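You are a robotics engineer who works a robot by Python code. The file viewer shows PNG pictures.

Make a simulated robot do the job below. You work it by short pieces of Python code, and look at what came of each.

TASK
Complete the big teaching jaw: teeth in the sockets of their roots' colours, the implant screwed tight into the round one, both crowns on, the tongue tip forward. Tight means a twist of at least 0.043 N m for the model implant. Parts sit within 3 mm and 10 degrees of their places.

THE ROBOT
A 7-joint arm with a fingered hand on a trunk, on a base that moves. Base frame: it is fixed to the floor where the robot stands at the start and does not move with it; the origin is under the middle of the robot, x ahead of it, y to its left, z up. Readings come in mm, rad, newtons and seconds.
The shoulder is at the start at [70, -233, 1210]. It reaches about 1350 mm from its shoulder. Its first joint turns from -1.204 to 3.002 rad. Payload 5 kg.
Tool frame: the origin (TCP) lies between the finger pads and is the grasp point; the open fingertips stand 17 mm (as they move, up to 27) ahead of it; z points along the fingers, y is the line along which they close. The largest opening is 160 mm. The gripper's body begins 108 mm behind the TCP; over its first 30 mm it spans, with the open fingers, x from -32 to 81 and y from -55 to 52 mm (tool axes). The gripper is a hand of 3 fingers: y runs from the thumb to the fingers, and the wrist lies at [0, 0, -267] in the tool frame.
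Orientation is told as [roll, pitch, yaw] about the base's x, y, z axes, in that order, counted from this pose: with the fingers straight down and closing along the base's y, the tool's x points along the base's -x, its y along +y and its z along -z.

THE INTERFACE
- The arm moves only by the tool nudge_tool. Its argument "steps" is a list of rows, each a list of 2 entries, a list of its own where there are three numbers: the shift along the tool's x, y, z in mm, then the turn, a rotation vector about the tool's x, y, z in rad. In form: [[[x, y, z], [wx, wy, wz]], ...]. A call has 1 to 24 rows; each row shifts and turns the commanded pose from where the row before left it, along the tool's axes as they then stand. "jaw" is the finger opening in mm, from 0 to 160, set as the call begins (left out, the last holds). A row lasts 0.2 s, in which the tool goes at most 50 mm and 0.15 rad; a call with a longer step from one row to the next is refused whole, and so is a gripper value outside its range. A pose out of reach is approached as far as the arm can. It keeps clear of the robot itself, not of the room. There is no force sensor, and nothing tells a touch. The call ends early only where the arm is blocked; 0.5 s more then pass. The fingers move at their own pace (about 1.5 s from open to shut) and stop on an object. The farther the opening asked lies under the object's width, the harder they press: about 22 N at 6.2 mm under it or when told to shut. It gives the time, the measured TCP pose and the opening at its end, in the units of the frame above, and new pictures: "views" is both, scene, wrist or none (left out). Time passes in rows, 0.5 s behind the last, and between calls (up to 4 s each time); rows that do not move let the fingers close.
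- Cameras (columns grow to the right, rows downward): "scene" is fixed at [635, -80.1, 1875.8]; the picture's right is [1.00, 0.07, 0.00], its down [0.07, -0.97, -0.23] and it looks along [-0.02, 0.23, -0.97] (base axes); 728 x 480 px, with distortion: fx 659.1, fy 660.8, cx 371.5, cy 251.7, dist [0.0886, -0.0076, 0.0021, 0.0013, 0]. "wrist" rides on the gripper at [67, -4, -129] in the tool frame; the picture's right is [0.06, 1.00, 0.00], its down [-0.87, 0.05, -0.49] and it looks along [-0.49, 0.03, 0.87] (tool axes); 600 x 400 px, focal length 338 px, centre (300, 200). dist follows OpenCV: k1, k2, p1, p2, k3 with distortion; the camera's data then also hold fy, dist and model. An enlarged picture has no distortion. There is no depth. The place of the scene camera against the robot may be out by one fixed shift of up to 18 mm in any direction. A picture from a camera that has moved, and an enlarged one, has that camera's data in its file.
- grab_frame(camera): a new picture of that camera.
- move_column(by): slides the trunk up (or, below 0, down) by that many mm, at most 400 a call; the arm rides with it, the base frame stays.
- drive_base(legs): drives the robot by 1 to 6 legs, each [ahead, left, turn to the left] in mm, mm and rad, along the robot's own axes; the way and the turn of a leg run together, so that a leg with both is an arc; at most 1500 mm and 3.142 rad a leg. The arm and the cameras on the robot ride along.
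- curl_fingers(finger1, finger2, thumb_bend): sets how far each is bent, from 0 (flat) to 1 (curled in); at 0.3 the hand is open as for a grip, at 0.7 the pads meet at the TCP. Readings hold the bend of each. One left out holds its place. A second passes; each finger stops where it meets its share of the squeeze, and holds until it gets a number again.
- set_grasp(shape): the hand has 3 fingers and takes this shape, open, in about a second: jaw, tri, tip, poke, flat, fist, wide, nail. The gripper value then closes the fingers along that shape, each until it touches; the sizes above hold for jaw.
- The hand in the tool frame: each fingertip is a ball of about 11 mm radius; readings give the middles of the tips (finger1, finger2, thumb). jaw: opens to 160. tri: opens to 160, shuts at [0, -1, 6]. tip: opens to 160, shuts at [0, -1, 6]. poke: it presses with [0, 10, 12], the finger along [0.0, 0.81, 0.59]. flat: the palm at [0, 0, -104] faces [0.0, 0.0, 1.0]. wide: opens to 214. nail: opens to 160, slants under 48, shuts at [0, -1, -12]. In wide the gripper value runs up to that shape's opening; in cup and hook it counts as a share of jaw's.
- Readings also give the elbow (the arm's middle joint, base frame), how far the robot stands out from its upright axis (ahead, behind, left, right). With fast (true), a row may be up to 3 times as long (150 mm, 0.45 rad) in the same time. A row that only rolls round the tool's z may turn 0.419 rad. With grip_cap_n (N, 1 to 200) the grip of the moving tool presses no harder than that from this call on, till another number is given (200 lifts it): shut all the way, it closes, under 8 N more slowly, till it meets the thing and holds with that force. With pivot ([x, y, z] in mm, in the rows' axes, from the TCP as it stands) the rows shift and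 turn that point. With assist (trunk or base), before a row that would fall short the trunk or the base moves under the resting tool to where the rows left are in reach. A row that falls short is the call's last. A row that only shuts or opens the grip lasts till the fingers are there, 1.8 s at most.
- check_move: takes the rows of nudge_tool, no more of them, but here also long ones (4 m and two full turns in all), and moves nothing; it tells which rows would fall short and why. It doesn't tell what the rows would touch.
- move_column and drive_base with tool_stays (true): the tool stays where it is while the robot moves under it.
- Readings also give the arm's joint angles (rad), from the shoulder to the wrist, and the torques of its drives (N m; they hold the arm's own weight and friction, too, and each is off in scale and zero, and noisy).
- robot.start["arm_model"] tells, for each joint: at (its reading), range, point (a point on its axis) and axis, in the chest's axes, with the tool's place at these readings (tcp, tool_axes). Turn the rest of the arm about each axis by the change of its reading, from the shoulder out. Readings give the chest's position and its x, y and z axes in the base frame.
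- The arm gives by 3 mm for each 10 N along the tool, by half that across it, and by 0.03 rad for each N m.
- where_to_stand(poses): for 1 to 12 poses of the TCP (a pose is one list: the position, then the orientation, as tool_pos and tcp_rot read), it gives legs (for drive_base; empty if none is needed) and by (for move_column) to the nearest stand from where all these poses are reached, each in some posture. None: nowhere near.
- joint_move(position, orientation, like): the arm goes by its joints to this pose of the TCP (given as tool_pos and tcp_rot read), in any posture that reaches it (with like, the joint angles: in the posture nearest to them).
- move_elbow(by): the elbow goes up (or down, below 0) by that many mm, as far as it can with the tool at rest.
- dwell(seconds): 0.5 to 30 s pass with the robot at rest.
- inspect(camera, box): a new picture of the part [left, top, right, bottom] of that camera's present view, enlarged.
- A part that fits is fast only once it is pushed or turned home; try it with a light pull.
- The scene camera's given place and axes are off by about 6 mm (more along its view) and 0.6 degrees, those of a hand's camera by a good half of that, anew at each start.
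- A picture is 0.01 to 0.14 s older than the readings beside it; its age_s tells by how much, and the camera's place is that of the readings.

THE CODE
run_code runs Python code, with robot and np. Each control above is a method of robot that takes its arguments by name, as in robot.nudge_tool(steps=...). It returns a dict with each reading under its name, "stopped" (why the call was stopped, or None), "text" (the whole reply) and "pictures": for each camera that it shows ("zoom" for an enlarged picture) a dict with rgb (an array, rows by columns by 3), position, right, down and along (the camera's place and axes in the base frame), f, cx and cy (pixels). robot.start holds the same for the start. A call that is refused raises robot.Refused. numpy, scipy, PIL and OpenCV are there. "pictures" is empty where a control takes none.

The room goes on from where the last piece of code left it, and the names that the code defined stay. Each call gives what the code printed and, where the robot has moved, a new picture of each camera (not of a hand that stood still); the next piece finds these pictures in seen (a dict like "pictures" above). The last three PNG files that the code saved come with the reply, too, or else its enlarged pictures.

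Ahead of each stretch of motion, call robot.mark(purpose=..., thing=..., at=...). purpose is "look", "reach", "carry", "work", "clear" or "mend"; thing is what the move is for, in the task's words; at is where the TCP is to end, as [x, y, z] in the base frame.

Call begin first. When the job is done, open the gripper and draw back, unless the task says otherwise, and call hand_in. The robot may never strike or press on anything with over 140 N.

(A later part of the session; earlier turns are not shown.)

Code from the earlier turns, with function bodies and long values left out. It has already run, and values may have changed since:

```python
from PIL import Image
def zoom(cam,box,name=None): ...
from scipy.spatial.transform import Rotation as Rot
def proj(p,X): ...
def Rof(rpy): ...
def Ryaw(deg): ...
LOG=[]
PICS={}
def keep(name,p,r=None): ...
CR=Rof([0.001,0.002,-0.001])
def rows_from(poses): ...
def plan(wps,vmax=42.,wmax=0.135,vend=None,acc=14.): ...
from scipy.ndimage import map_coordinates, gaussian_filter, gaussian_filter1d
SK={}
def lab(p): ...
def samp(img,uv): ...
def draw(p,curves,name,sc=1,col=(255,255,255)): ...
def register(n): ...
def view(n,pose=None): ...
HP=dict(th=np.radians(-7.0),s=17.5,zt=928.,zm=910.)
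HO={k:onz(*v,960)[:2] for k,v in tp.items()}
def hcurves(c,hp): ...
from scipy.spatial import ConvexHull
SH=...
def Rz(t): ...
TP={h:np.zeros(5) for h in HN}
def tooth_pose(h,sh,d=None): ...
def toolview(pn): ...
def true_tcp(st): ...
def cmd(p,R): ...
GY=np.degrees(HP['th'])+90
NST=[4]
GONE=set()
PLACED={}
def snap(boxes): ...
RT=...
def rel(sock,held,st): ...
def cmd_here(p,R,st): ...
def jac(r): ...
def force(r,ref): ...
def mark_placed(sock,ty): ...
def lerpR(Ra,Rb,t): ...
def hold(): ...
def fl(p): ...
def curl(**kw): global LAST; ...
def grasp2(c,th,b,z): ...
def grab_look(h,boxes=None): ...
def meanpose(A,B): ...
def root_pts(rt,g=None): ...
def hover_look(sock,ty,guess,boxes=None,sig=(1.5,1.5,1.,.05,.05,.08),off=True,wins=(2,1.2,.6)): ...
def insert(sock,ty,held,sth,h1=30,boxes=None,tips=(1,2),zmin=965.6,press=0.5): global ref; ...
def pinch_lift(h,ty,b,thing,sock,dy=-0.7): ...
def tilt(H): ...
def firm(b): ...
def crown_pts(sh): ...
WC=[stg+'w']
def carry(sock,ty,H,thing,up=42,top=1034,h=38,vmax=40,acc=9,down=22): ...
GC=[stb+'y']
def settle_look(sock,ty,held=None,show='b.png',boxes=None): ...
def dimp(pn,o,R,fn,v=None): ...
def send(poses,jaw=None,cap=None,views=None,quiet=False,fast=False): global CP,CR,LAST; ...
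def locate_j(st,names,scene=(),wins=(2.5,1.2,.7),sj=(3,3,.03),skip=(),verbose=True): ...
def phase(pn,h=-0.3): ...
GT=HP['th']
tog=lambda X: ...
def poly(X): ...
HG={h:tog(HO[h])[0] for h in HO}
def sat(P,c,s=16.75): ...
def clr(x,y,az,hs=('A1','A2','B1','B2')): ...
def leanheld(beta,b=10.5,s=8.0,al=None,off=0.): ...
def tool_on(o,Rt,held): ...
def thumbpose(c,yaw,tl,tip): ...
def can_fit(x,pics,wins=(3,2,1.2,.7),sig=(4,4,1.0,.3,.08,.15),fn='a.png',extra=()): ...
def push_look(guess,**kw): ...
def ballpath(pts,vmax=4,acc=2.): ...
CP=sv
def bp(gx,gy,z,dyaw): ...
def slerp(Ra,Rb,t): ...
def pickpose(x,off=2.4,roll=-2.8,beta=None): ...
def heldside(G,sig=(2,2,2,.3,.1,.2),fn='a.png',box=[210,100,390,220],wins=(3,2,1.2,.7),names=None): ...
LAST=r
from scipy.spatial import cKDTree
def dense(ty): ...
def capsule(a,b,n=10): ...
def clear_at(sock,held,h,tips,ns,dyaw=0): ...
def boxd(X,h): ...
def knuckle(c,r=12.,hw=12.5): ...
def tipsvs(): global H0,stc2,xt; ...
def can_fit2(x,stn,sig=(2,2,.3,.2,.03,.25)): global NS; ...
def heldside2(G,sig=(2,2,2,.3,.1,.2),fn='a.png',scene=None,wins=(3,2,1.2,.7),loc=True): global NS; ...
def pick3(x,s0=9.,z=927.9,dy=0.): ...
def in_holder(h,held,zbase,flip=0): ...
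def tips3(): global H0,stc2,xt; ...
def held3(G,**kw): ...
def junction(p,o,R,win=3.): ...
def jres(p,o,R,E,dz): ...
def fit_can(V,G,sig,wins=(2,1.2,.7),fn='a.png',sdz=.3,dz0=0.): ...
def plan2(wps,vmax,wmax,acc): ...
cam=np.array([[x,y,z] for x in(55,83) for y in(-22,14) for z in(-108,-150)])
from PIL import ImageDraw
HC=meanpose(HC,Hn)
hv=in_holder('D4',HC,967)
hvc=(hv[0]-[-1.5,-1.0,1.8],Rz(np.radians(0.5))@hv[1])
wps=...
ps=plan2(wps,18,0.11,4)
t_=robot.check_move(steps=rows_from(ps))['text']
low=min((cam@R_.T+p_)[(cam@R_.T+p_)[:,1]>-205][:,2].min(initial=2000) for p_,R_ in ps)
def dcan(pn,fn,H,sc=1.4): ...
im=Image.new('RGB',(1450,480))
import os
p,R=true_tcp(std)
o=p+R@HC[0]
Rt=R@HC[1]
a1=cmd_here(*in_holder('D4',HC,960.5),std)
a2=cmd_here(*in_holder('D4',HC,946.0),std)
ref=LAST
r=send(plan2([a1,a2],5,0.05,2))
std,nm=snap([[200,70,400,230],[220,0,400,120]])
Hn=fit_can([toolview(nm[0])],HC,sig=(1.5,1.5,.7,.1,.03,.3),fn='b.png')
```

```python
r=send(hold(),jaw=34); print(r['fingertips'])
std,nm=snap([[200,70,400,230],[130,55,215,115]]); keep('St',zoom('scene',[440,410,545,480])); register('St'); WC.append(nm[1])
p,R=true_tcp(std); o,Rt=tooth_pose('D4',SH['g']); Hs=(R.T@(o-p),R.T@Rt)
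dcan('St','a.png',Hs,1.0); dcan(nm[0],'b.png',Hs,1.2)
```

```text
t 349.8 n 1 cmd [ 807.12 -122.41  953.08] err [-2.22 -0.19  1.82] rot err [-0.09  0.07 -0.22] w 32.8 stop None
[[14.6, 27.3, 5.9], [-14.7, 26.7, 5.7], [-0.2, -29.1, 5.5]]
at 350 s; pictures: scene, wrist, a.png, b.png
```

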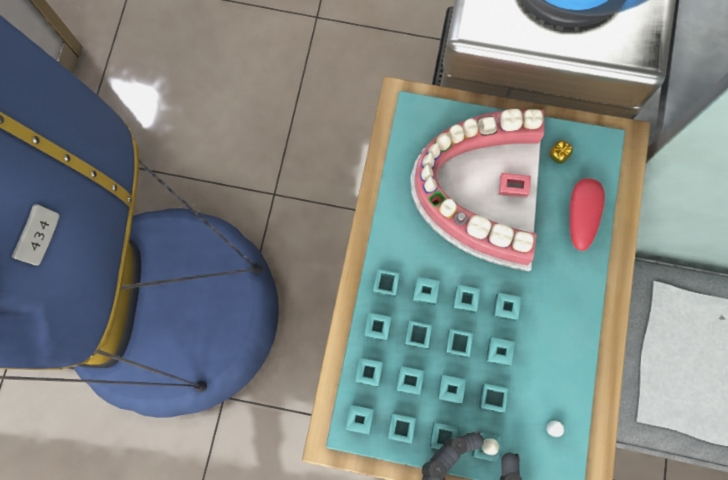

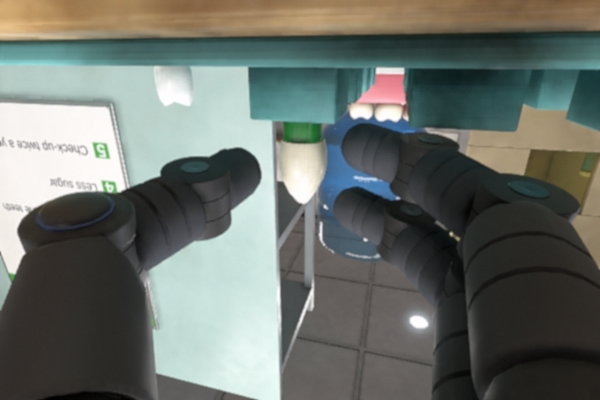

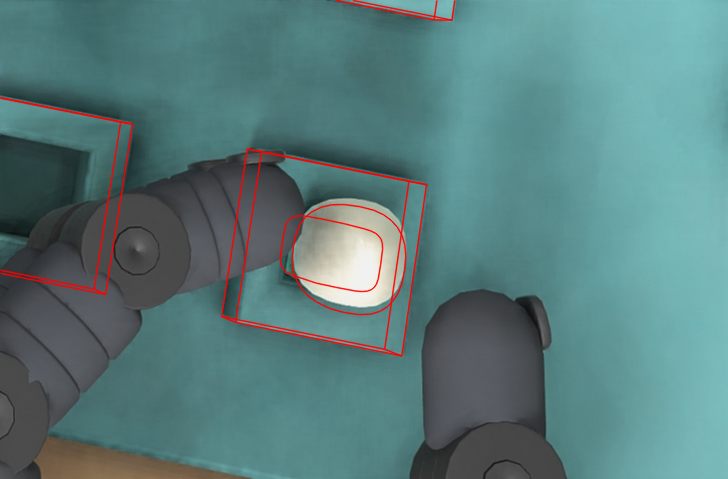

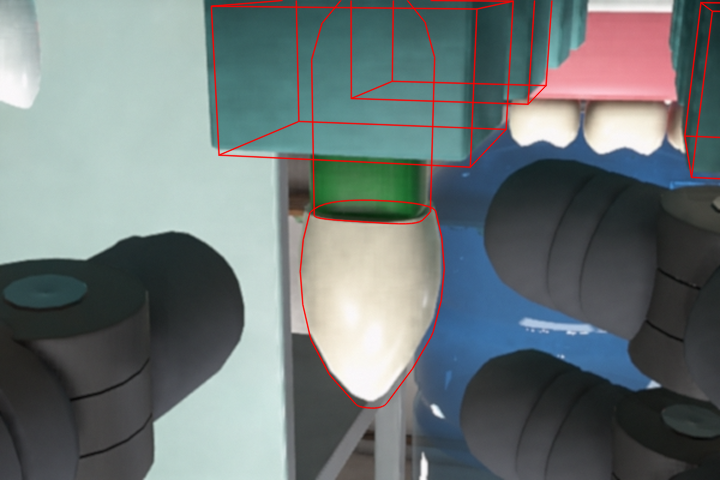

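```python
GONE.discard('D4'); TP['D4'][:]=0; TP['D4'][:2]=[0.0,0.9]; TP['D4'][3]=-np.radians(2)
g=grasp2(HO['D4']+[0.,1.2],GY,10.5,952.4); c_=cmd(*g)
robot.mark(purpose='reach',thing='green-rooted tooth',at=fl(g[0]))
wps=[(CP+[0,-2,34],slerp(CR,c_[1],.1)),(np.r_[(CP[:2]+c_[0][:2])/2,1006],slerp(CR,c_[1],.55)),(c_[0]+[0,0,36],slerp(CR,c_[1],.98)),c_]
ps=plan2(wps,34,0.14,10); print(len(ps))
t_=robot.check_move(steps=rows_from(ps))['text']; print(t_[:100]); assert t_.startswith('every')
o,Rt=tooth_pose('D4',SH['g']); KT=cKDTree(dense('g')@Rt.T+o)
print('tip clearance',min(KT.query(p_+[0,0,2]+R_@np.array(t))[0]-rr for p_,R_ in ps for t,rr in zip(LAST['fingertips'],(11,11,12.3))))
r=send(ps,cap=200); r=curl(finger1=0.54)
stg,EXP=grab_look('D4')
```

```text
16
every row is in reach
fingertips at the last pose, as now bent (base frame): [[787.0, -145.0, 947.0]
tip clearance 3.439625442726154
t 353.5 n 16 cmd [ 810.51 -121.7   951.05] err [-0.71 -1.9   1.95] rot err [ 0.09  0.2  -0.37] w 33.2 stop None
t 354.4 bend [0.54, 0.62, 0.62] tips [[14.8, 41.9, 5.9], [-14.7, 26.7, 5.7], [-0.2, -29.1, 5.5]] w 57.5 None
W159 rims [] hold 131 teeth 2 med 0.29 vs reading [-1.41  0.73  0.18] [ 0.1  -0.06 -0.01] 
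   TCP [ 808.86 -122.21  953.91] [  0.12  -0.36 104.92] true-cmd [-1.65 -0.51  2.85] [ 0.24  0.18 -0.53]
in hand [-9.19 -0.93 15.23] yaw -22.2
at 354 s; pictures: scene, wrist, a.png
```

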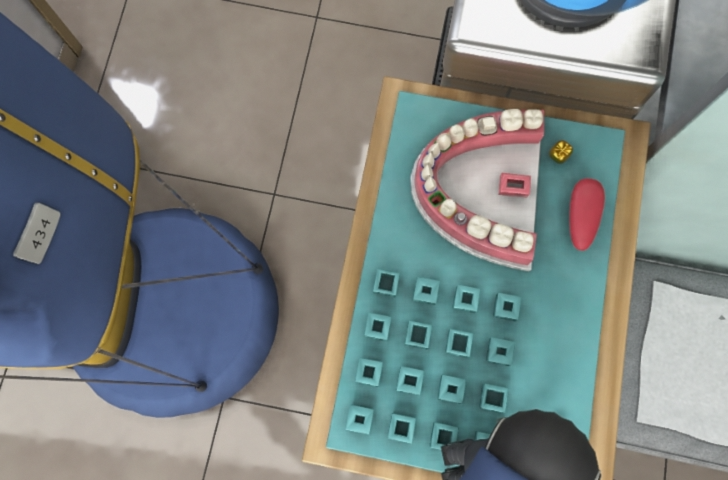

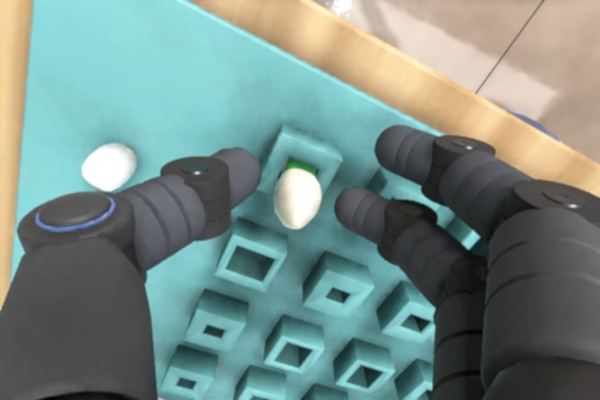

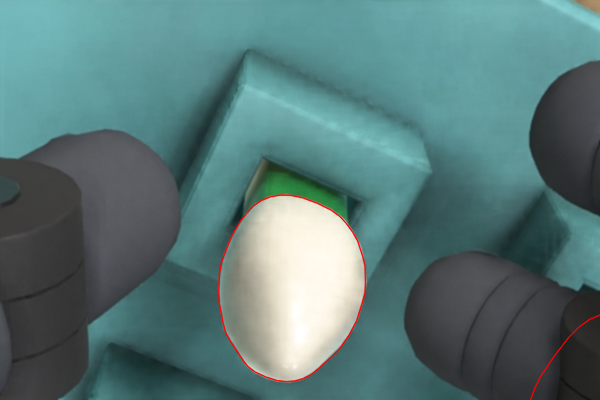

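```python
keep(stg+'w',zoom('wrist',[62,135,158,199])); WC.append(stg+'w')
dv=np.array([-1.8,-0.4,1.6]); r=send([(CP+CR@dv,CR)])
stg,EXP=grab_look('D4')
assert abs(EXP[0][0]+7.4)<0.9 and EXP[0][2]<14.6
H=pinch_lift('D4','g',10.5,'green-rooted tooth','g-',dy=-0.3); firm(10.5); print(tilt(H))
```

```text
t 354.9 n 1 cmd [ 810.41 -119.86  949.46] err [-0.81 -1.54  2.34] rot err [ 0.21  0.23 -0.37] w 57.8 stop None
W160 rims [] hold 132 teeth 2 med 0.27 vs reading [-0.48 -0.38 -0.69] [ 0.09 -0.05 -0.13] 
   TCP [ 808.68 -120.33  952.38] [  0.12  -0.31 104.93] true-cmd [-1.73 -0.47  2.92] [ 0.19  0.17 -0.51]
in hand [-7.35 -0.62 13.69] yaw -22.2
t 356.2 bend [0.54, 0.67, 0.66] tips [[14.8, 41.9, 5.9], [-15.1, 15.9, 7.0], [-0.6, -18.1, 5.3]] w 47.3 None
holder axis in hand [-7.33 -0.74 13.81]
held g base [-7.58 -1.08 13.72] tip [-5.65 -1.15 43.19] moved [-0.46 -0.26 -0.08] [0.65 1.53 3.17] pts [(70, 8)] med 0.21
t 357.3 n 4 cmd [ 810.41 -119.86  965.46] err [-2.41 -3.04  1.74] rot err [ 0.24  0.11 -0.48] w 45.6 stop None
[0.54, 0.66, 0.67] [[14.8, 41.9, 5.9], [-14.8, 17.5, 7.3], [-0.4, -16.6, 3.8]]
held g base [-7.21  0.   13.12] tip [-4.97 -2.25 42.48] moved [ 0.29  1.68 -0.58] [4.46 0.49 2.82] pts [(65, 37)] med 0.16
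tip distance 37.2 over width 16.2
6.171661020155986
at 357 s; pictures: scene, wrist, a.png
```

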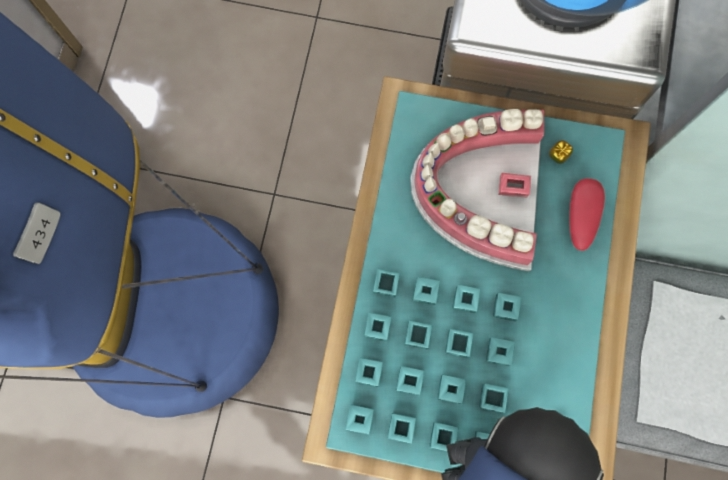

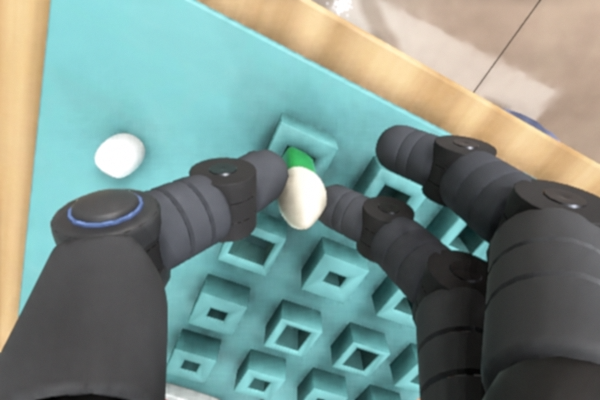

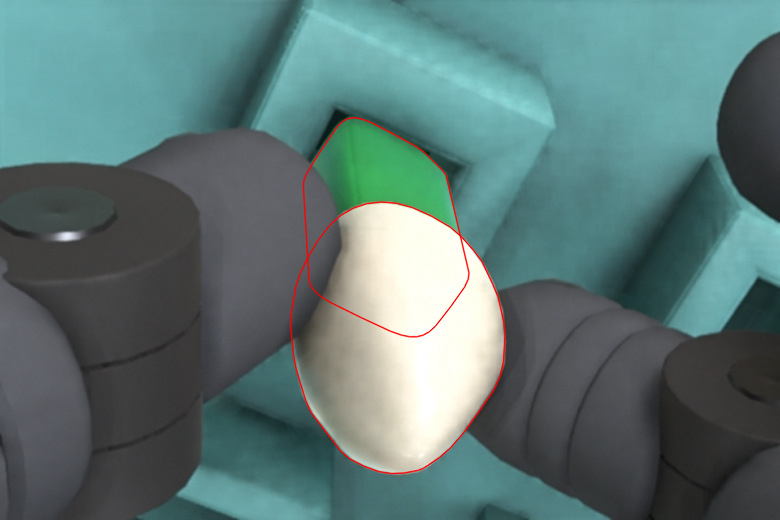

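```python
r=carry('g-','g',H,'green-rooted tooth',up=28,top=1026,vmax=36,acc=8)
firm(10.5)
sth,HELD=hover_look('g-','g',H,wins=(1.2,.8,.6))
```

```text
t 360.9 n 16 cmd [ 728.31  227.42 1000.93] err [ 1.69 -1.02  0.67] rot err [-0.25  0.42 -0.4 ] w 45.5 stop None
[0.54, 0.66, 0.67] [[14.8, 41.9, 5.9], [-14.8, 17.5, 7.3], [-0.4, -16.6, 3.8]]
tip distance 37.2 over width 16.2
W163 rims [('g-', 18), ('rnd', 35)] hold 0 teeth 2 med 0.43 vs reading [ 1.72 -0.44  0.4 ] [-0.07 -0.12 -0.01] 
   TCP [ 730.83  226.53 1002.98] [  4.63  -4.65 158.96] true-cmd [ 2.52 -0.88  2.05] [-0.33  0.34 -0.37]
held g base [-6.66 -0.09 11.94] tip [-4.52 -2.73 41.27] moved [ 0.59  0.01 -1.18] [ 0.87 -0.33  1.51] pts [(64, 17), (30, 7)] med 0.21
  vs socket (along, across, up): base [-1.72 -0.15 38.8 ] tip [-1.36 -0.26  9.27] rot [-0.2  -0.69 -1.15]
at 361 s; pictures: scene, wrist, b.png, a.png
```

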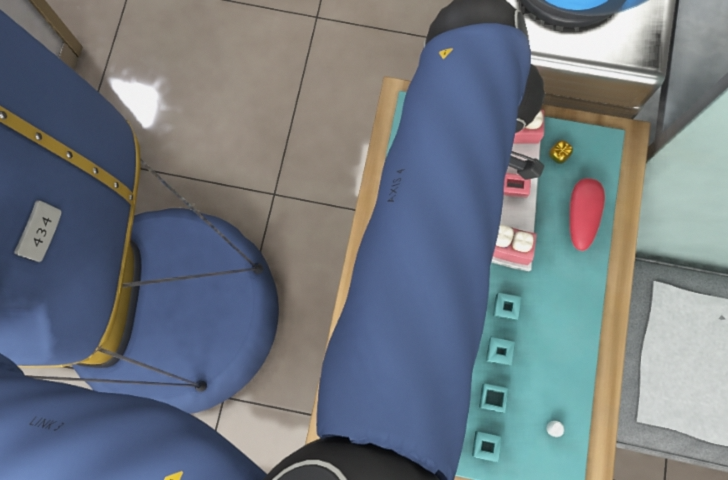

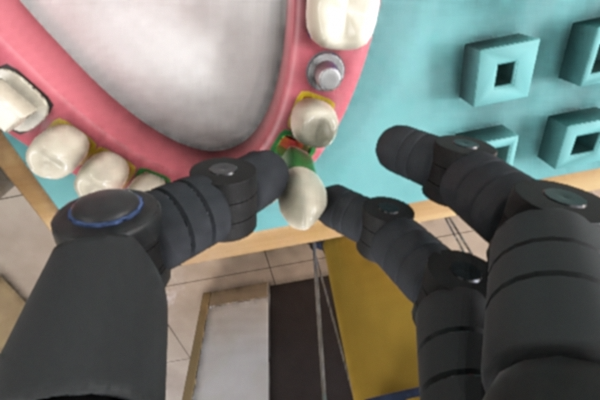

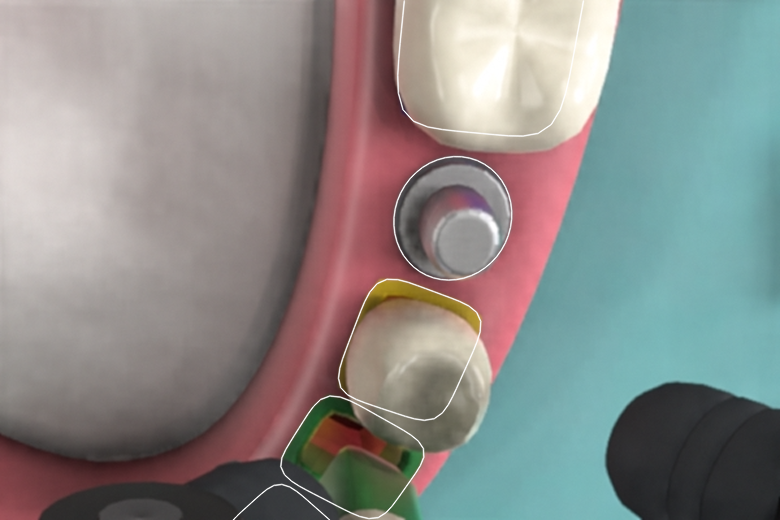

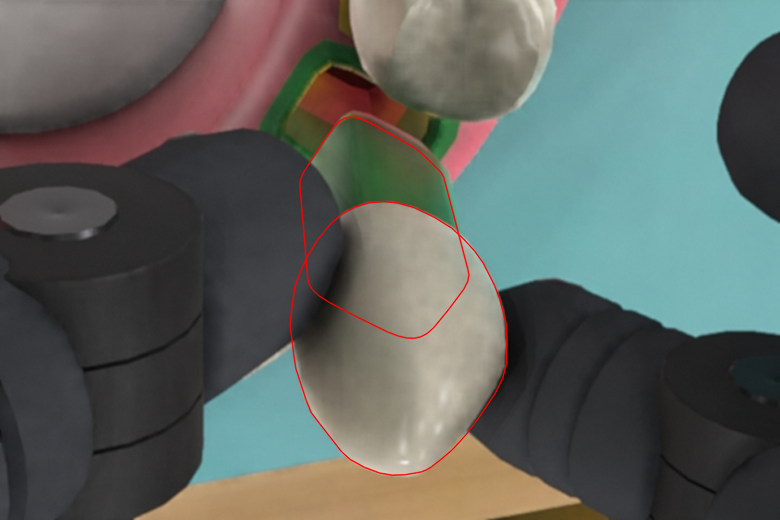

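```python
HELD=H; rel('g-',HELD,sth)
print(clear_at('g-',HELD,8,LAST['fingertips'],['y-','b4'])[0])
o=insert('g-','g',HELD,sth,zmin=966.2)
```

```text
vs socket (along, across, up): base [-1.25  0.33 37.68] tip [-1.17  0.51  8.15] rot [ 0.36 -0.15  0.45]
{('f2', 'y-'): np.float64(6.8), ('f2', 'b4'): np.float64(10.9), ('f2', 'z'): np.float64(968.5), ('th', 'y-'): np.float64(5.2), ('th', 'b4'): np.float64(4.1), ('th', 'z'): np.float64(968.3)}
down to h 6.37
t 362.4 n 6 cmd [727.65 228.49 969.71] err [ 1.55 -0.39  0.49] rot err [-0.23 -0.13 -0.34] w 45.6 stop None
force [0.59 0.58 0.94] [[14.8, 41.9, 5.9], [-14.8, 17.5, 7.3], [-0.4, -16.2, 4.1]] seat at -0.47
held g base [-7.14  0.29 12.91] tip [-4.55 -1.74 42.25] moved [-0.01  0.24 -0.21] [-0.36  0.63  0.85] pts [(25, 0)] med 0.3
  TCP [730.19 228.05 971.61] true-cmd [ 2.53 -0.44  1.9 ]
  vs socket (along, across, up): base [ 0.07 -0.19  6.43] tip [ -0.5   -0.37 -23.1 ] rot [-0.35  1.1  -0.86]
at 362 s; pictures: scene, wrist, a.png
```

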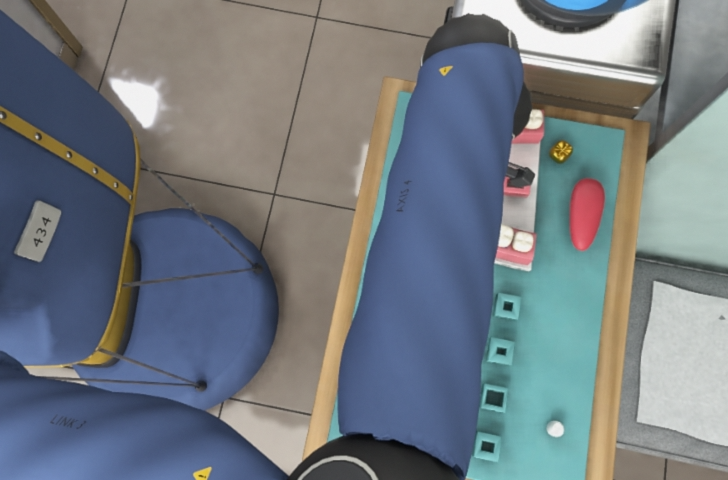

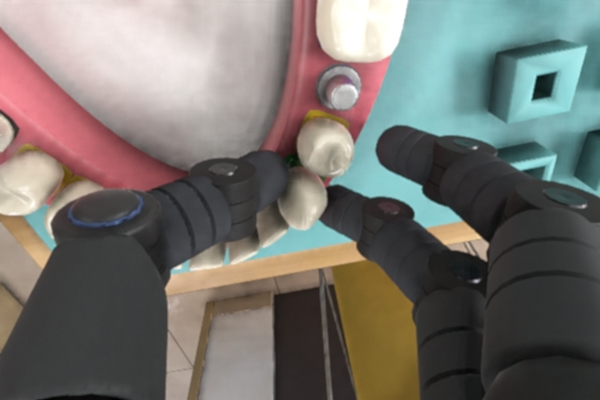

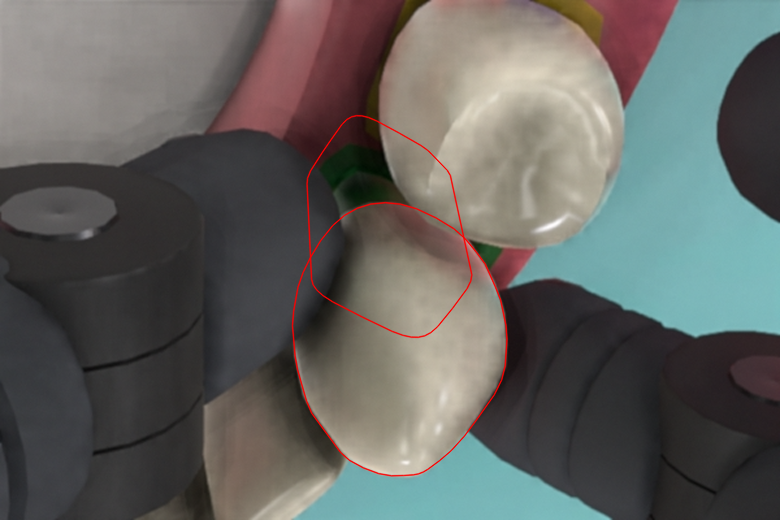

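```python
robot.mark(purpose='clear',thing='green-rooted tooth',at=fl(CP))
r=curl(finger2=0.625,thumb_bend=0.645); b=settle_look('g-','g',HELD); mark_placed('g-','g')
stg_='W%d'%(NST[0]-1); keep(stg_+'i',zoom('wrist',[305,62,375,112],'a.png')); print(phase(stg_+'i'))
```

```text
t 363.3 bend [0.54, 0.62, 0.64] tips [[14.8, 41.9, 5.9], [-14.8, 27.1, 5.8], [0.7, -24.8, 4.6]] w 52.9 None
held g base [-6.32 -0.32 18.3 ] tip [-4.11 -2.26 47.68] moved [ 0.07 -0.13 -0.85] [-0.44  0.38  0.11] pts [(47, 0)] med 0.16
settled; seat at -0.47
  vs socket (along, across, up): base [-0.14 -0.18  0.37] tip [ -0.43  -0.07 -29.16] rot [ 0.21  0.55 -0.05]
(6.5, np.float64(0.91), np.float64(1.65), 281)
at 363 s; pictures: scene, wrist, b.png, a.png
```

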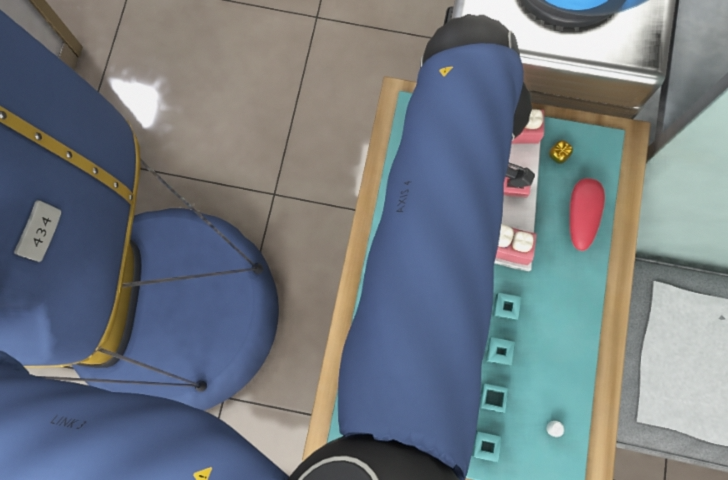

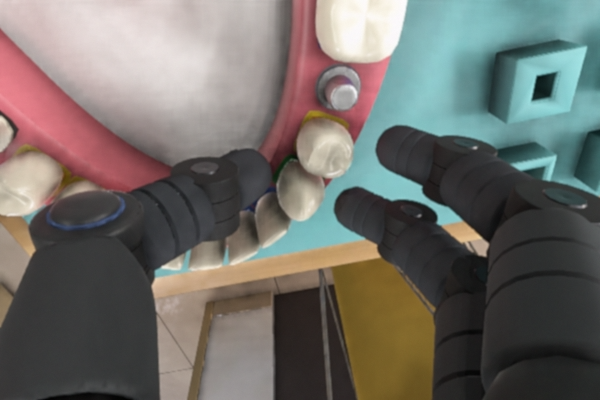

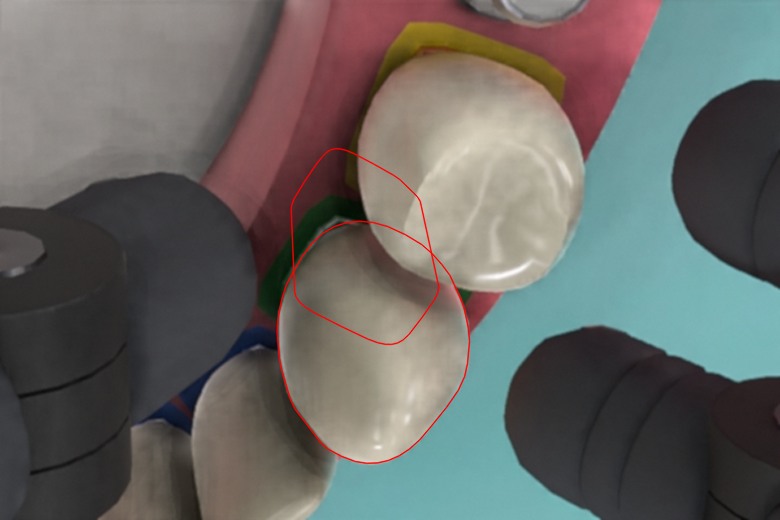

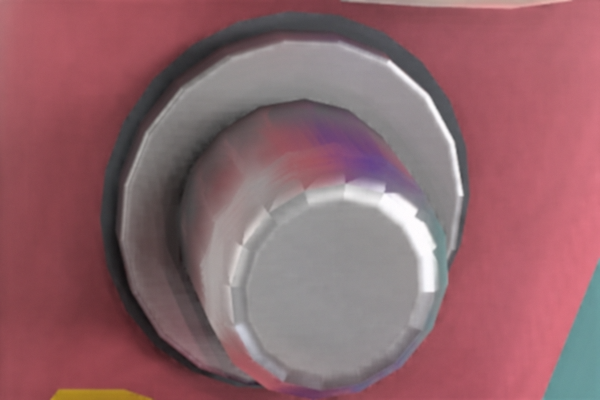

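```python
def wrench(T1,T0,r,pt):
    """force and twist about the vertical through pt (tool frame) that the world puts on the hand"""
    J=jac(r); R=Rof(r['tcp_rot']); d=R@np.array(pt)/1000
    Jp=J[:3]+np.cross(J[3:].T,d).T; A=np.c_[Jp.T,J[5]]; w=1/np.array([.6,.6,.4,.4,.08,.12,.015])
    x,*_=np.linalg.lstsq(A*w[:,None],-(np.array(T1)-T0)*w,rcond=None); return x
rr=[l['r'] for l in LOG if abs(l['r']['t']-229.3)<.1][0]
print(jac(rr).round(3))
print(wrench([39.01,0.89,9.26,-3.71,-0.7,-0.8,-0.4],np.array([40.87,0.27,12.17,-4.24,0.13,-0.53,-0.445]),rr,[-6,-0.7,6]))
prev=None
for l in LOG:
    r_=l['r']; q7=r_['joint angles'][6]
    if 168<r_['t']<240 and prev is not None: print(r_['t'],round(q7-prev,2),r_['joint torques'][4:],r_['bend'])
    prev=q7
T7=np.array([[l['r']['joint torques'][6],l['r']['joint angles'][6]-k['r']['joint angles'][6],np.degrees(np.arccos(-l['cr'][2,2]))] for k,l in zip(LOG[:-1],LOG[1:]) if not 168<l['r']['t']<240])
for nm_,m in(('cw',T7[:,1]>.1),('ccw',T7[:,1]<-.1),('still',abs(T7[:,1])<.02)): m=m&(T7[:,2]<3); print(nm_,m.sum(),T7[m,0].mean().round(3),T7[m,0].std().round(3))
```

```text
[[ 0.23  0.24 -0.09 -0.54 -0.03 -0.27 -0.  ]
 [ 0.   -0.38  0.5  -0.1   0.34 -0.02 -0.  ]
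 [ 0.59  0.15  0.38 -0.2   0.   -0.   -0.  ]
 [ 0.    0.54  0.81 -0.39  0.91 -0.08  0.  ]
 [-1.   -0.   -0.25  0.43  0.07  1.    0.  ]
 [ 0.   -0.84  0.52  0.81  0.4   0.   -1.  ]]
[-1.13  2.23  4.01  0.04]
168.2 -0.26 [0.24, -0.7, -0.42] [0.63, 0.7, 0.7]
169.2 0.01 [0.23, -0.57, -0.46] [0.63, 0.7, 0.7]
170.1 0.0 [0.22, -0.67, -0.46] [0.63, 0.7, 0.7]
171.0 0.0 [0.2, -0.61, -0.43] [0.63, 0.7, 0.7]
171.8 0.0 [0.11, -0.71, -0.43] [0.63, 0.7, 0.7]
172.7 -0.01 [0.39, 0.04, -0.48] [0.72, 0.7, 0.69]
177.8 2.91 [0.11, 0.29, -0.48] [0.72, 0.7, 0.7]
182.7 2.8 [-0.68, -0.57, -0.46] [0.72, 0.71, 0.68]
183.7 -0.0 [0.18, -0.6, -0.39] [0.72, 0.64, 0.65]
188.0 -5.65 [0.21, -0.75, -0.41] [0.72, 0.64, 0.65]
188.2 0.0 [0.04, -0.73, -0.43] [0.72, 0.64, 0.65]
189.5 0.0 [-0.74, -2.49, -0.4] [0.72, 0.69, 0.7]
194.6 5.66 [0.41, -3.54, -0.52] [0.72, 0.69, 0.69]
195.9 -0.0 [0.13, -0.02, -0.41] [0.72, 0.62, 0.66]
200.4 -5.65 [0.13, -0.58, -0.53] [0.72, 0.64, 0.64]
201.0 0.0 [0.19, -1.19, -0.43] [0.72, 0.64, 0.66]
202.3 0.0 [0.28, 0.08, -0.44] [0.72, 0.71, 0.7]
206.6 3.54 [0.3, -0.15, -0.42] [0.72, 0.73, 0.7]
208.1 -0.01 [0.06, -0.56, -0.49] [0.72, 0.73, 0.7]
208.9 0.0 [0.17, -0.59, -0.44] [0.71, 0.64, 0.65]
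212.5 -3.34 [0.15, -0.61, -0.42] [0.71, 0.64, 0.65]
213.5 0.0 [0.22, -0.68, -0.42] [0.71, 0.64, 0.65]
214.8 -0.0 [0.45, -0.3, -0.27] [0.71, 0.7, 0.7]
216.9 0.85 [1.03, -0.83, -0.39] [0.71, 0.7, 0.7]
219.0 0.93 [0.19, -1.55, -0.49] [0.71, 0.71, 0.7]
223.3 0.0 [0.12, -0.6, -0.48] [0.71, 0.65, 0.66]
227.5 -0.0 [0.1, -0.79, -0.49] [0.71, 0.7, 0.7]
229.3 0.46 [-0.77, -0.92, -0.47] [0.71, 0.71, 0.7]
233.1 0.0 [0.03, 0.09, -0.42] [0.71, 0.65, 0.69]
235.8 -0.0 [0.2, -0.67, -0.39] [0.71, 0.65, 0.68]
237.1 0.0 [-0.21, 1.03, -0.46] [0.71, 0.69, 0.7]
238.3 0.78 [1.05, 1.02, -0.48] [0.71, 0.69, 0.7]
239.5 0.0 [0.11, -0.72, -0.4] [0.71, 0.62, 0.63]
cw 14 -0.478 0.039
ccw 17 -0.445 0.031
still 69 -0.447 0.05
at 363 s; pictures: none, as the robot has not moved
```

```python
NB={n:cKDTree(dense(PLACED[n][0])@PLACED[n][2].T+PLACED[n][1]) for n in('y-','pu1','g-','pu2','b4')}
def fclear(p,R,t,rr,sg):
    t=np.array(t,float); out=np.interp(abs(t[1]),[10,27,45,60],[18,13,7,2]); dip=t+[0,sg*out,-np.sqrt(25**2-out**2)]
    L=capsule(t,dip)@R.T+p; K=knuckle(dip,rr,rr)@R.T+p
    return min((min(T.query(L)[0].min()-rr,T.query(K)[0].min()).round(1),n) for n,T in NB.items())
def at_post(yaw,z,ax=(7.5,-0.5,0)): R=Ryaw(yaw); return np.r_[SK['rnd']['c'][:2],z]-R@np.array(ax),R
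for yaw in range(140,90,-5):
    p,R=at_post(yaw,971.5)
    print(yaw,'closed',[(float(a),b) for a,b in(fclear(p,R,[15,11,6],11,1),fclear(p,R,[0,-13,5],12.3,-1),fclear(p,R,[-15,50,6],11,1))],'open',[(float(a),b) for a,b in(fclear(p,R,[15,20,6],11,1),fclear(p,R,[0,-22,5],12.3,-1))])
print(SK['rnd']['c'],np.degrees(SK['rnd']['th']),true_tcp(stg_)[0]-CP)
```

```text
140 closed [(-0.9, 'pu1'), (-2.5, 'y-'), (25.8, 'y-')] open [(5.4, 'pu1'), (4.4, 'y-')]
135 closed [(0.3, 'pu1'), (-1.2, 'y-'), (23.8, 'y-')] open [(6.9, 'pu1'), (5.9, 'y-')]
130 closed [(1.5, 'pu1'), (0.0, 'y-'), (21.7, 'y-')] open [(8.5, 'pu1'), (5.3, 'pu1')]
125 closed [(2.6, 'pu1'), (1.2, 'y-'), (19.7, 'y-')] open [(9.0, 'y-'), (3.7, 'pu1')]
120 closed [(3.8, 'pu1'), (1.7, 'pu1'), (17.7, 'y-')] open [(7.5, 'y-'), (2.1, 'pu1')]
115 closed [(4.9, 'pu1'), (0.4, 'pu1'), (14.1, 'g-')] open [(6.0, 'y-'), (0.5, 'pu1')]
110 closed [(3.9, 'y-'), (-0.9, 'pu1'), (10.2, 'g-')] open [(4.4, 'y-'), (-1.2, 'pu1')]
105 closed [(2.7, 'y-'), (-2.2, 'pu1'), (6.4, 'g-')] open [(2.8, 'y-'), (-3.0, 'pu1')]
100 closed [(1.3, 'y-'), (-3.6, 'pu1'), (2.4, 'g-')] open [(1.2, 'y-'), (-4.8, 'pu1')]
95 closed [(-0.1, 'y-'), (-5.0, 'pu1'), (-1.4, 'g-')] open [(-0.5, 'y-'), (-6.6, 'pu1')]
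[757.68 201.02 952.85] 149.64711529225912 [ 2.17 -0.64  1.31]
at 363 s; pictures: none, as the robot has not moved
```

```python
OF=np.array([1.8,-0.3,2.0]); PS0=131
def post_cmd(yaw,z): p,R=at_post(yaw,z); return p-OF,Rz(np.radians(0.4))@R
robot.mark(purpose='reach',thing='the implant',at=fl(at_post(PS0,971.5)[0]))
hv=post_cmd(PS0,998)
r=send(plan([(CP+[0,0,26],CR),((CP+hv[0])/2+[0,0,24],lerpR(CR,hv[1],.55)),hv],vmax=26,acc=9,wmax=0.13))
r=curl(finger1=0.655,finger2=0.48,thumb_bend=0.652)
r=send(plan([post_cmd(PS0,972.5)],vmax=8,acc=4)); print(r['fingertips'])
def postlook(fn='a.png',box=(268,128,338,182),h=-0.3):
    st,nm=snap([[170,0,430,150],box,[150,200,450,400],[0,0,250,170],[380,0,600,170]])
    p,R=locate_j(st,[nm[0]]+nm[2:],sj=(1,1,.01),skip=['rnd']); dimp(nm[1],SK['rnd']['c']+[0,0,h],np.eye(3),fn)
    print('axis in hand',R.T@(SK['rnd']['c']+[0,0,13]-p),'tip heights',[(p+R@np.array(t))[2].round(1) for t in LAST['fingertips']]); return st
st=postlook(); print(phase(st+'b'))
```

```text
t 365.4 n 8 cmd [750.59 206.65 996.  ] err [ 0.01 -1.15  1.3 ] rot err [ 0.22  0.27 -0.31] w 53.1 stop None
t 366.2 bend [0.64, 0.49, 0.65] tips [[14.2, 21.7, 5.9], [-15.1, 52.1, 6.8], [0.3, -21.7, 5.1]] w 31.8 None
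t 367.9 n 6 cmd [750.59 206.65 970.5 ] err [ 0.21 -0.15  1.  ] rot err [ 0.22  0.27 -0.31] w 30.3 stop None
[[16.1, 21.0, 6.0], [-15.1, 54.6, 6.8], [0.3, -21.7, 5.1]]
W166 rims [] hold 27 teeth 7 med 0.2 
  jaw [26.87 -2.82] 4.31 change [-0.8  0.6] 0.16 TCP [751.26 205.94 971.84] true-cmd [ 0.67 -0.71  1.34]
axis in hand [ 7.19 -1.48  5.95] tip heights [np.float64(965.8), np.float64(965.3), np.float64(966.7)]
(5.25, np.float64(1.24), np.float64(1.95), 254)
at 368 s; pictures: scene, wrist, a.png
```

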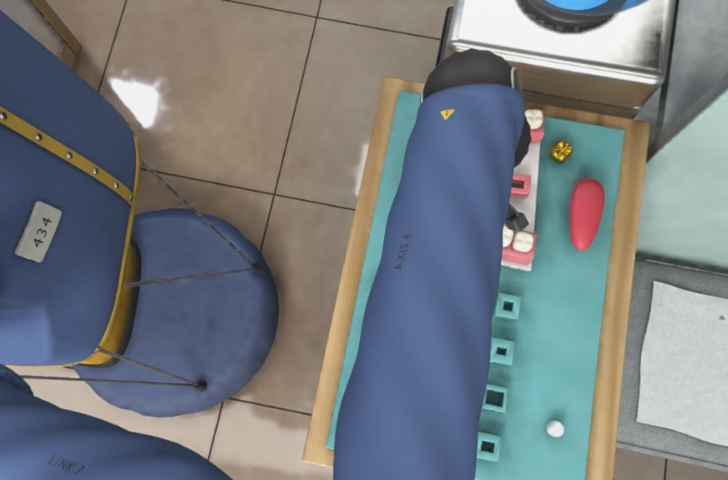

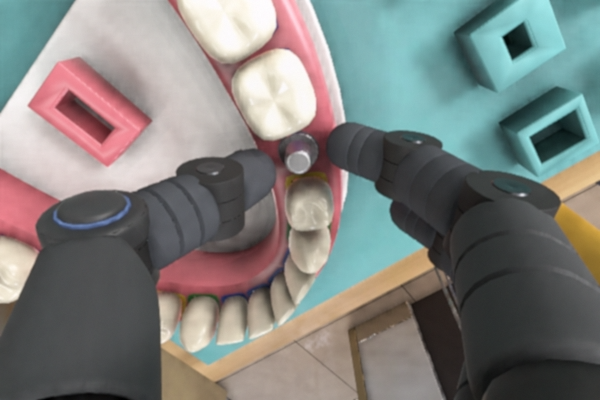

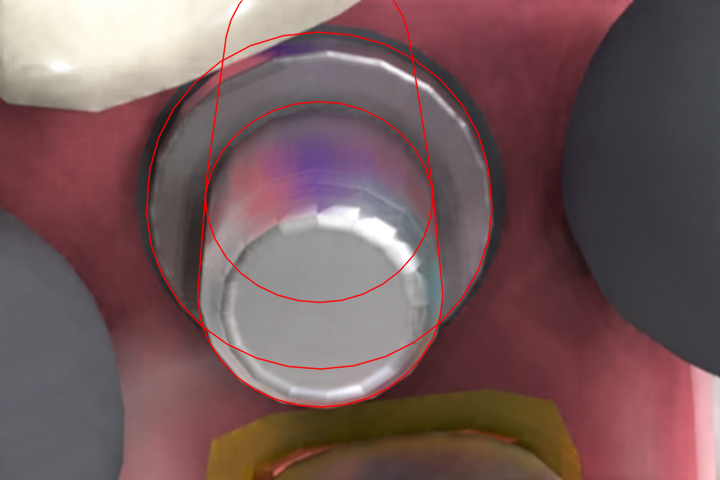

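```python
def torq(n):
    global LAST
    rs=[robot.dwell(seconds=0.5) for _ in range(n)]; LAST=rs[-1]; T=np.array([x['joint torques'] for x in rs]); print('mean',T.mean(0).round(3),'j7',T[:,6]); return T.mean(0)
def d13(): f=np.array(LAST['fingertips']); print('tips',f[0],f[2],'D',np.linalg.norm(f[0]-f[2]).round(1))
T0=torq(3); T0[6]=(T0[6]*3-0.45*6)/9
PH1=st+'b'; AXP=np.array([7.0,-1.5,0]); P0=CP+CR@AXP; R0s=CR.copy()
def about(dy,dz=0.): R=Rz(np.radians(dy))@R0s; return P0+[0,0,dz]-R@AXP,R
robot.mark(purpose='work',thing='the implant',at=fl(about(-16)[0]))
r=curl(finger1=0.74,thumb_bend=0.712); d13(); print(wrench(r['joint torques'],T0,r,[7,-1.5,6]))
r=send([about(-16*t,-0.3*t) for t in(.15,.42,.72,.92,1)]); d13()
T1=torq(5); print('F, twist',wrench(T1,T0,LAST,[7,-1.5,6]).round(3))
st=postlook()
```

```text
mean [42.15  0.76 13.23 -4.6   0.16 -0.61 -0.51] j7 [-0.47 -0.54 -0.53]
t 370.5 bend [0.71, 0.48, 0.7] tips [[15.6, 10.2, 2.9], [-15.1, 54.6, 6.8], [0.2, -12.8, 4.6]] w 11.0 None
tips [15.6 10.2  2.9] [  0.2 -12.8   4.6] D 27.7
[ 4.17  2.72  2.12 -0.01]
t 371.9 n 5 cmd [751.98 208.07 970.2 ] err [1.62 0.33 5.7 ] rot err [ 0.35 -0.21 -0.47] w 5.8 stop None
tips [15.6 10.2  2.9] [-0.3 -4.8  2. ] D 21.9
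mean [36.6  -0.58  8.66 -1.91 -0.49  0.21 -0.37] j7 [-0.39 -0.37 -0.33 -0.39 -0.37]
F, twist [2.42 2.09 8.8  0.08]
W167 rims [] hold 8 teeth 11 med 0.25 
  jaw [27.14 -3.24] 4.17 change [ 0.27 -0.42] -0.13 TCP [753.5  209.84 975.76] true-cmd [1.51 1.76 5.56]
axis in hand [9.44 0.32 9.88] tip heights [np.float64(972.8), np.float64(968.9), np.float64(973.8)]
at 374 s; pictures: scene, wrist, a.png
```

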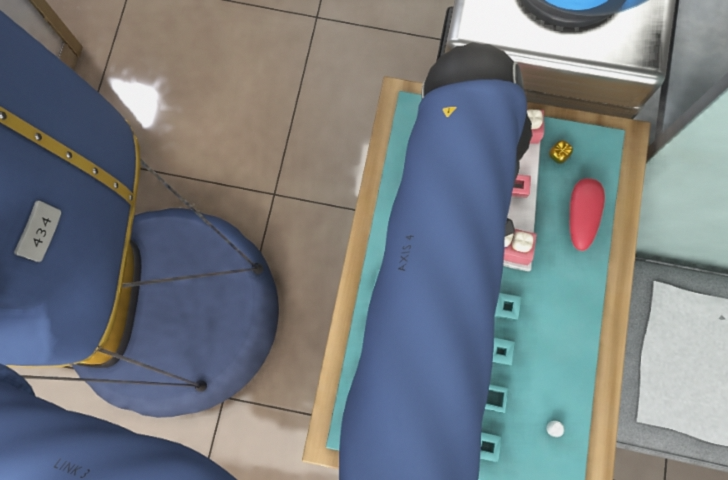

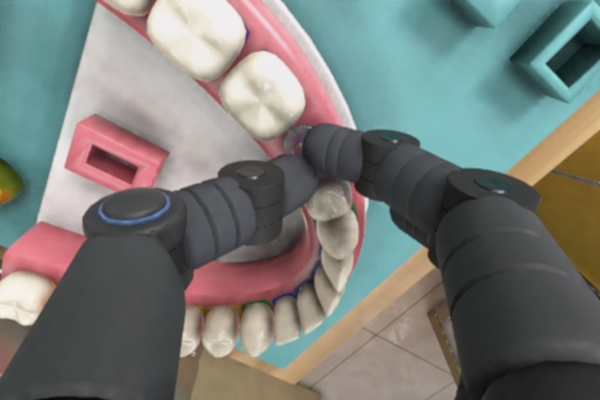

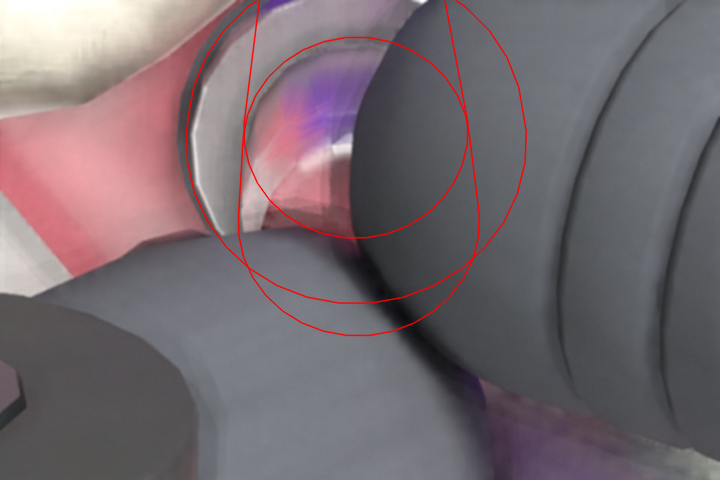

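```python
r=curl(finger1=0.655,thumb_bend=0.665); d13()
T2=torq(3)
st=postlook(); print(phase(st+'b'),phase(PH1))
```

```text
t 375.6 bend [0.65, 0.48, 0.65] tips [[15.2, 21.8, 6.4], [-15.1, 54.6, 6.8], [-0.5, -20.9, 5.6]] w 29.2 None
tips [15.2 21.8  6.4] [ -0.5 -20.9   5.6] D 45.5
mean [42.39  0.33 13.66 -4.04  0.18 -0.61 -0.52] j7 [-0.52 -0.49 -0.56]
W168 rims [] hold 10 teeth 11 med 0.22 
  jaw [26.66 -3.39] 4.25 change [-0.47 -0.15] 0.08 TCP [751.86 208.44 971.58] true-cmd [-0.12  0.37  1.38]
axis in hand [ 8.87 -1.35  5.68] tip heights [np.float64(965.1), np.float64(964.9), np.float64(966.0)]
(4.25, np.float64(0.91), np.float64(1.72), 240) (3.5, np.float64(2.04), np.float64(2.26), 135)
at 377 s; pictures: scene, wrist, a.png
```

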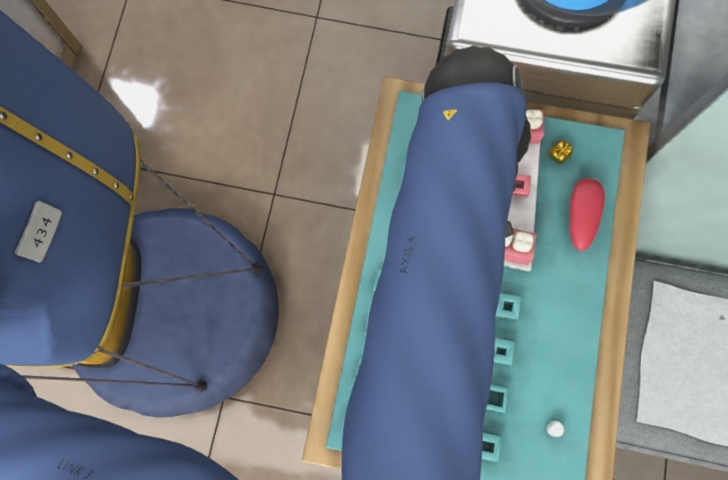

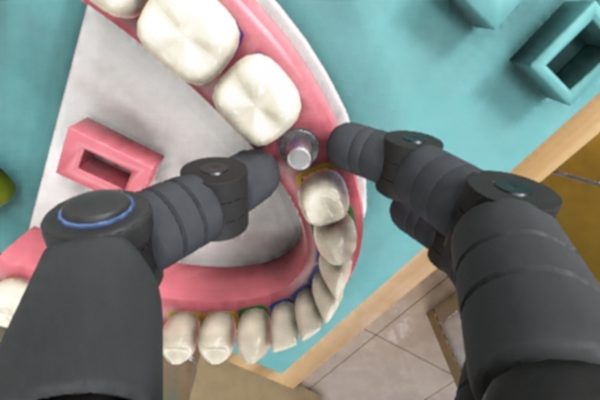

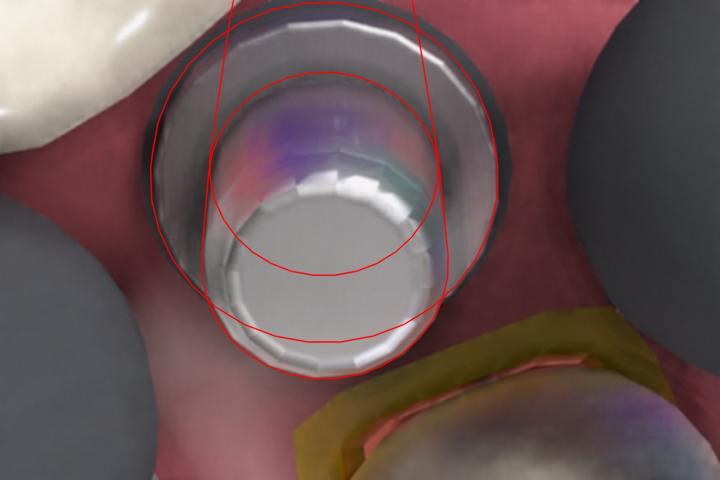

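```python
print(wrench(T1,(T0+T2)/2*[1,1,1,1,1,1,0]+[0,0,0,0,0,0,-0.515],LAST,[9.4,0.3,9]).round(3))
def top_phase(pn):
    p=view(pn); L=lab(p); c0=SK['rnd']['c']+[0,0,13.7]; ang=np.radians(np.arange(0,360,.5)); best=None
    def ringv(c,r): return np.nan_to_num(samp(L,proj(p,c+np.c_[r*np.cos(ang),r*np.sin(ang),0*ang]))[:,0])
    for dx in np.arange(-1.4,1.41,.1):
        for dy in np.arange(-1.4,1.41,.1):
            c=c0+[dx,dy,0]; s=np.abs(ringv(c,4.75)-ringv(c,4.3)).mean()-3*np.abs(ringv(c,4.3)-ringv(c,3.9)).mean()
            if best is None or s>best[0]: best=(s,c)
    c=best[1]; V=np.mean([ringv(c,r) for r in(4.9,5.0,5.1,5.2)],0); G=np.abs(gaussian_filter1d(V,2,order=1,mode='wrap'))
    z=(G**2*np.exp(16j*ang)).sum(); return (c-c0).round(2),round(np.degrees(np.angle(z))/16%22.5,1),round(abs(z)/(G**2).sum(),2)
for pn in('W106b','W109b','W111b',stg_+'i',PH1,st+'b'): print(pn,top_phase(pn))
```

```text
[2.31 2.16 9.   0.12]
W106b (array([0.3, 0.2, 0. ]), np.float64(1.7), np.float64(0.11))
W109b (array([0.5, 0. , 0. ]), np.float64(17.8), np.float64(0.1))
W111b (array([1. , 0.2, 0. ]), np.float64(1.7), np.float64(0.53))
W165i (array([ 1.1, -0.5,  0. ]), np.float64(9.5), np.float64(0.27))
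W166b (array([ 0.1, -0.1,  0. ]), np.float64(16.1), np.float64(0.36))
W168b (array([-0.2, -0.7,  0. ]), np.float64(13.4), np.float64(0.24))
at 377 s; pictures: none, as the robot has not moved
```

```python
WCP=[n for n in WC+['W156c'] if n in PICS]; print(WCP,GC)
def show_many(ns,fn,curves=None,cols=3,w=480):
    h=w*2//3; im=Image.new('RGB',(cols*w,h*((len(ns)+cols-1)//cols)))
    for i,n in enumerate(ns):
        v=view(n); I=Image.fromarray(v['rgb']).convert('RGB'); s=w/I.size[0]; I=I.resize((w,h)); D_=ImageDraw.Draw(I); D_.text((4,4),n,fill='yellow')
        for c in (curves(v) if curves else []): D_.line([tuple(q) for q in (proj(v,c)+.5)*s-.5],fill='red')
        im.paste(I,((i%cols)*w,(i//cols)*h))
    im.save(fn)
keep('Su',zoom('scene',[525,409,585,449])); register('Su'); WCP.append('Su')
def hullc(v,X): k=ConvexHull(proj(v,X)).vertices; return X[np.r_[k,k[0]]]
show_many(WCP,'a.png',lambda v:[hullc(v,crown_pts(SH['y'])+[903,-83,908.3])])
```

```text
['W61w', 'W71w', 'W139w', 'W155a', 'W158b', 'W159w', 'W156c'] ['W66y']
at 377 s; pictures: a.png
```

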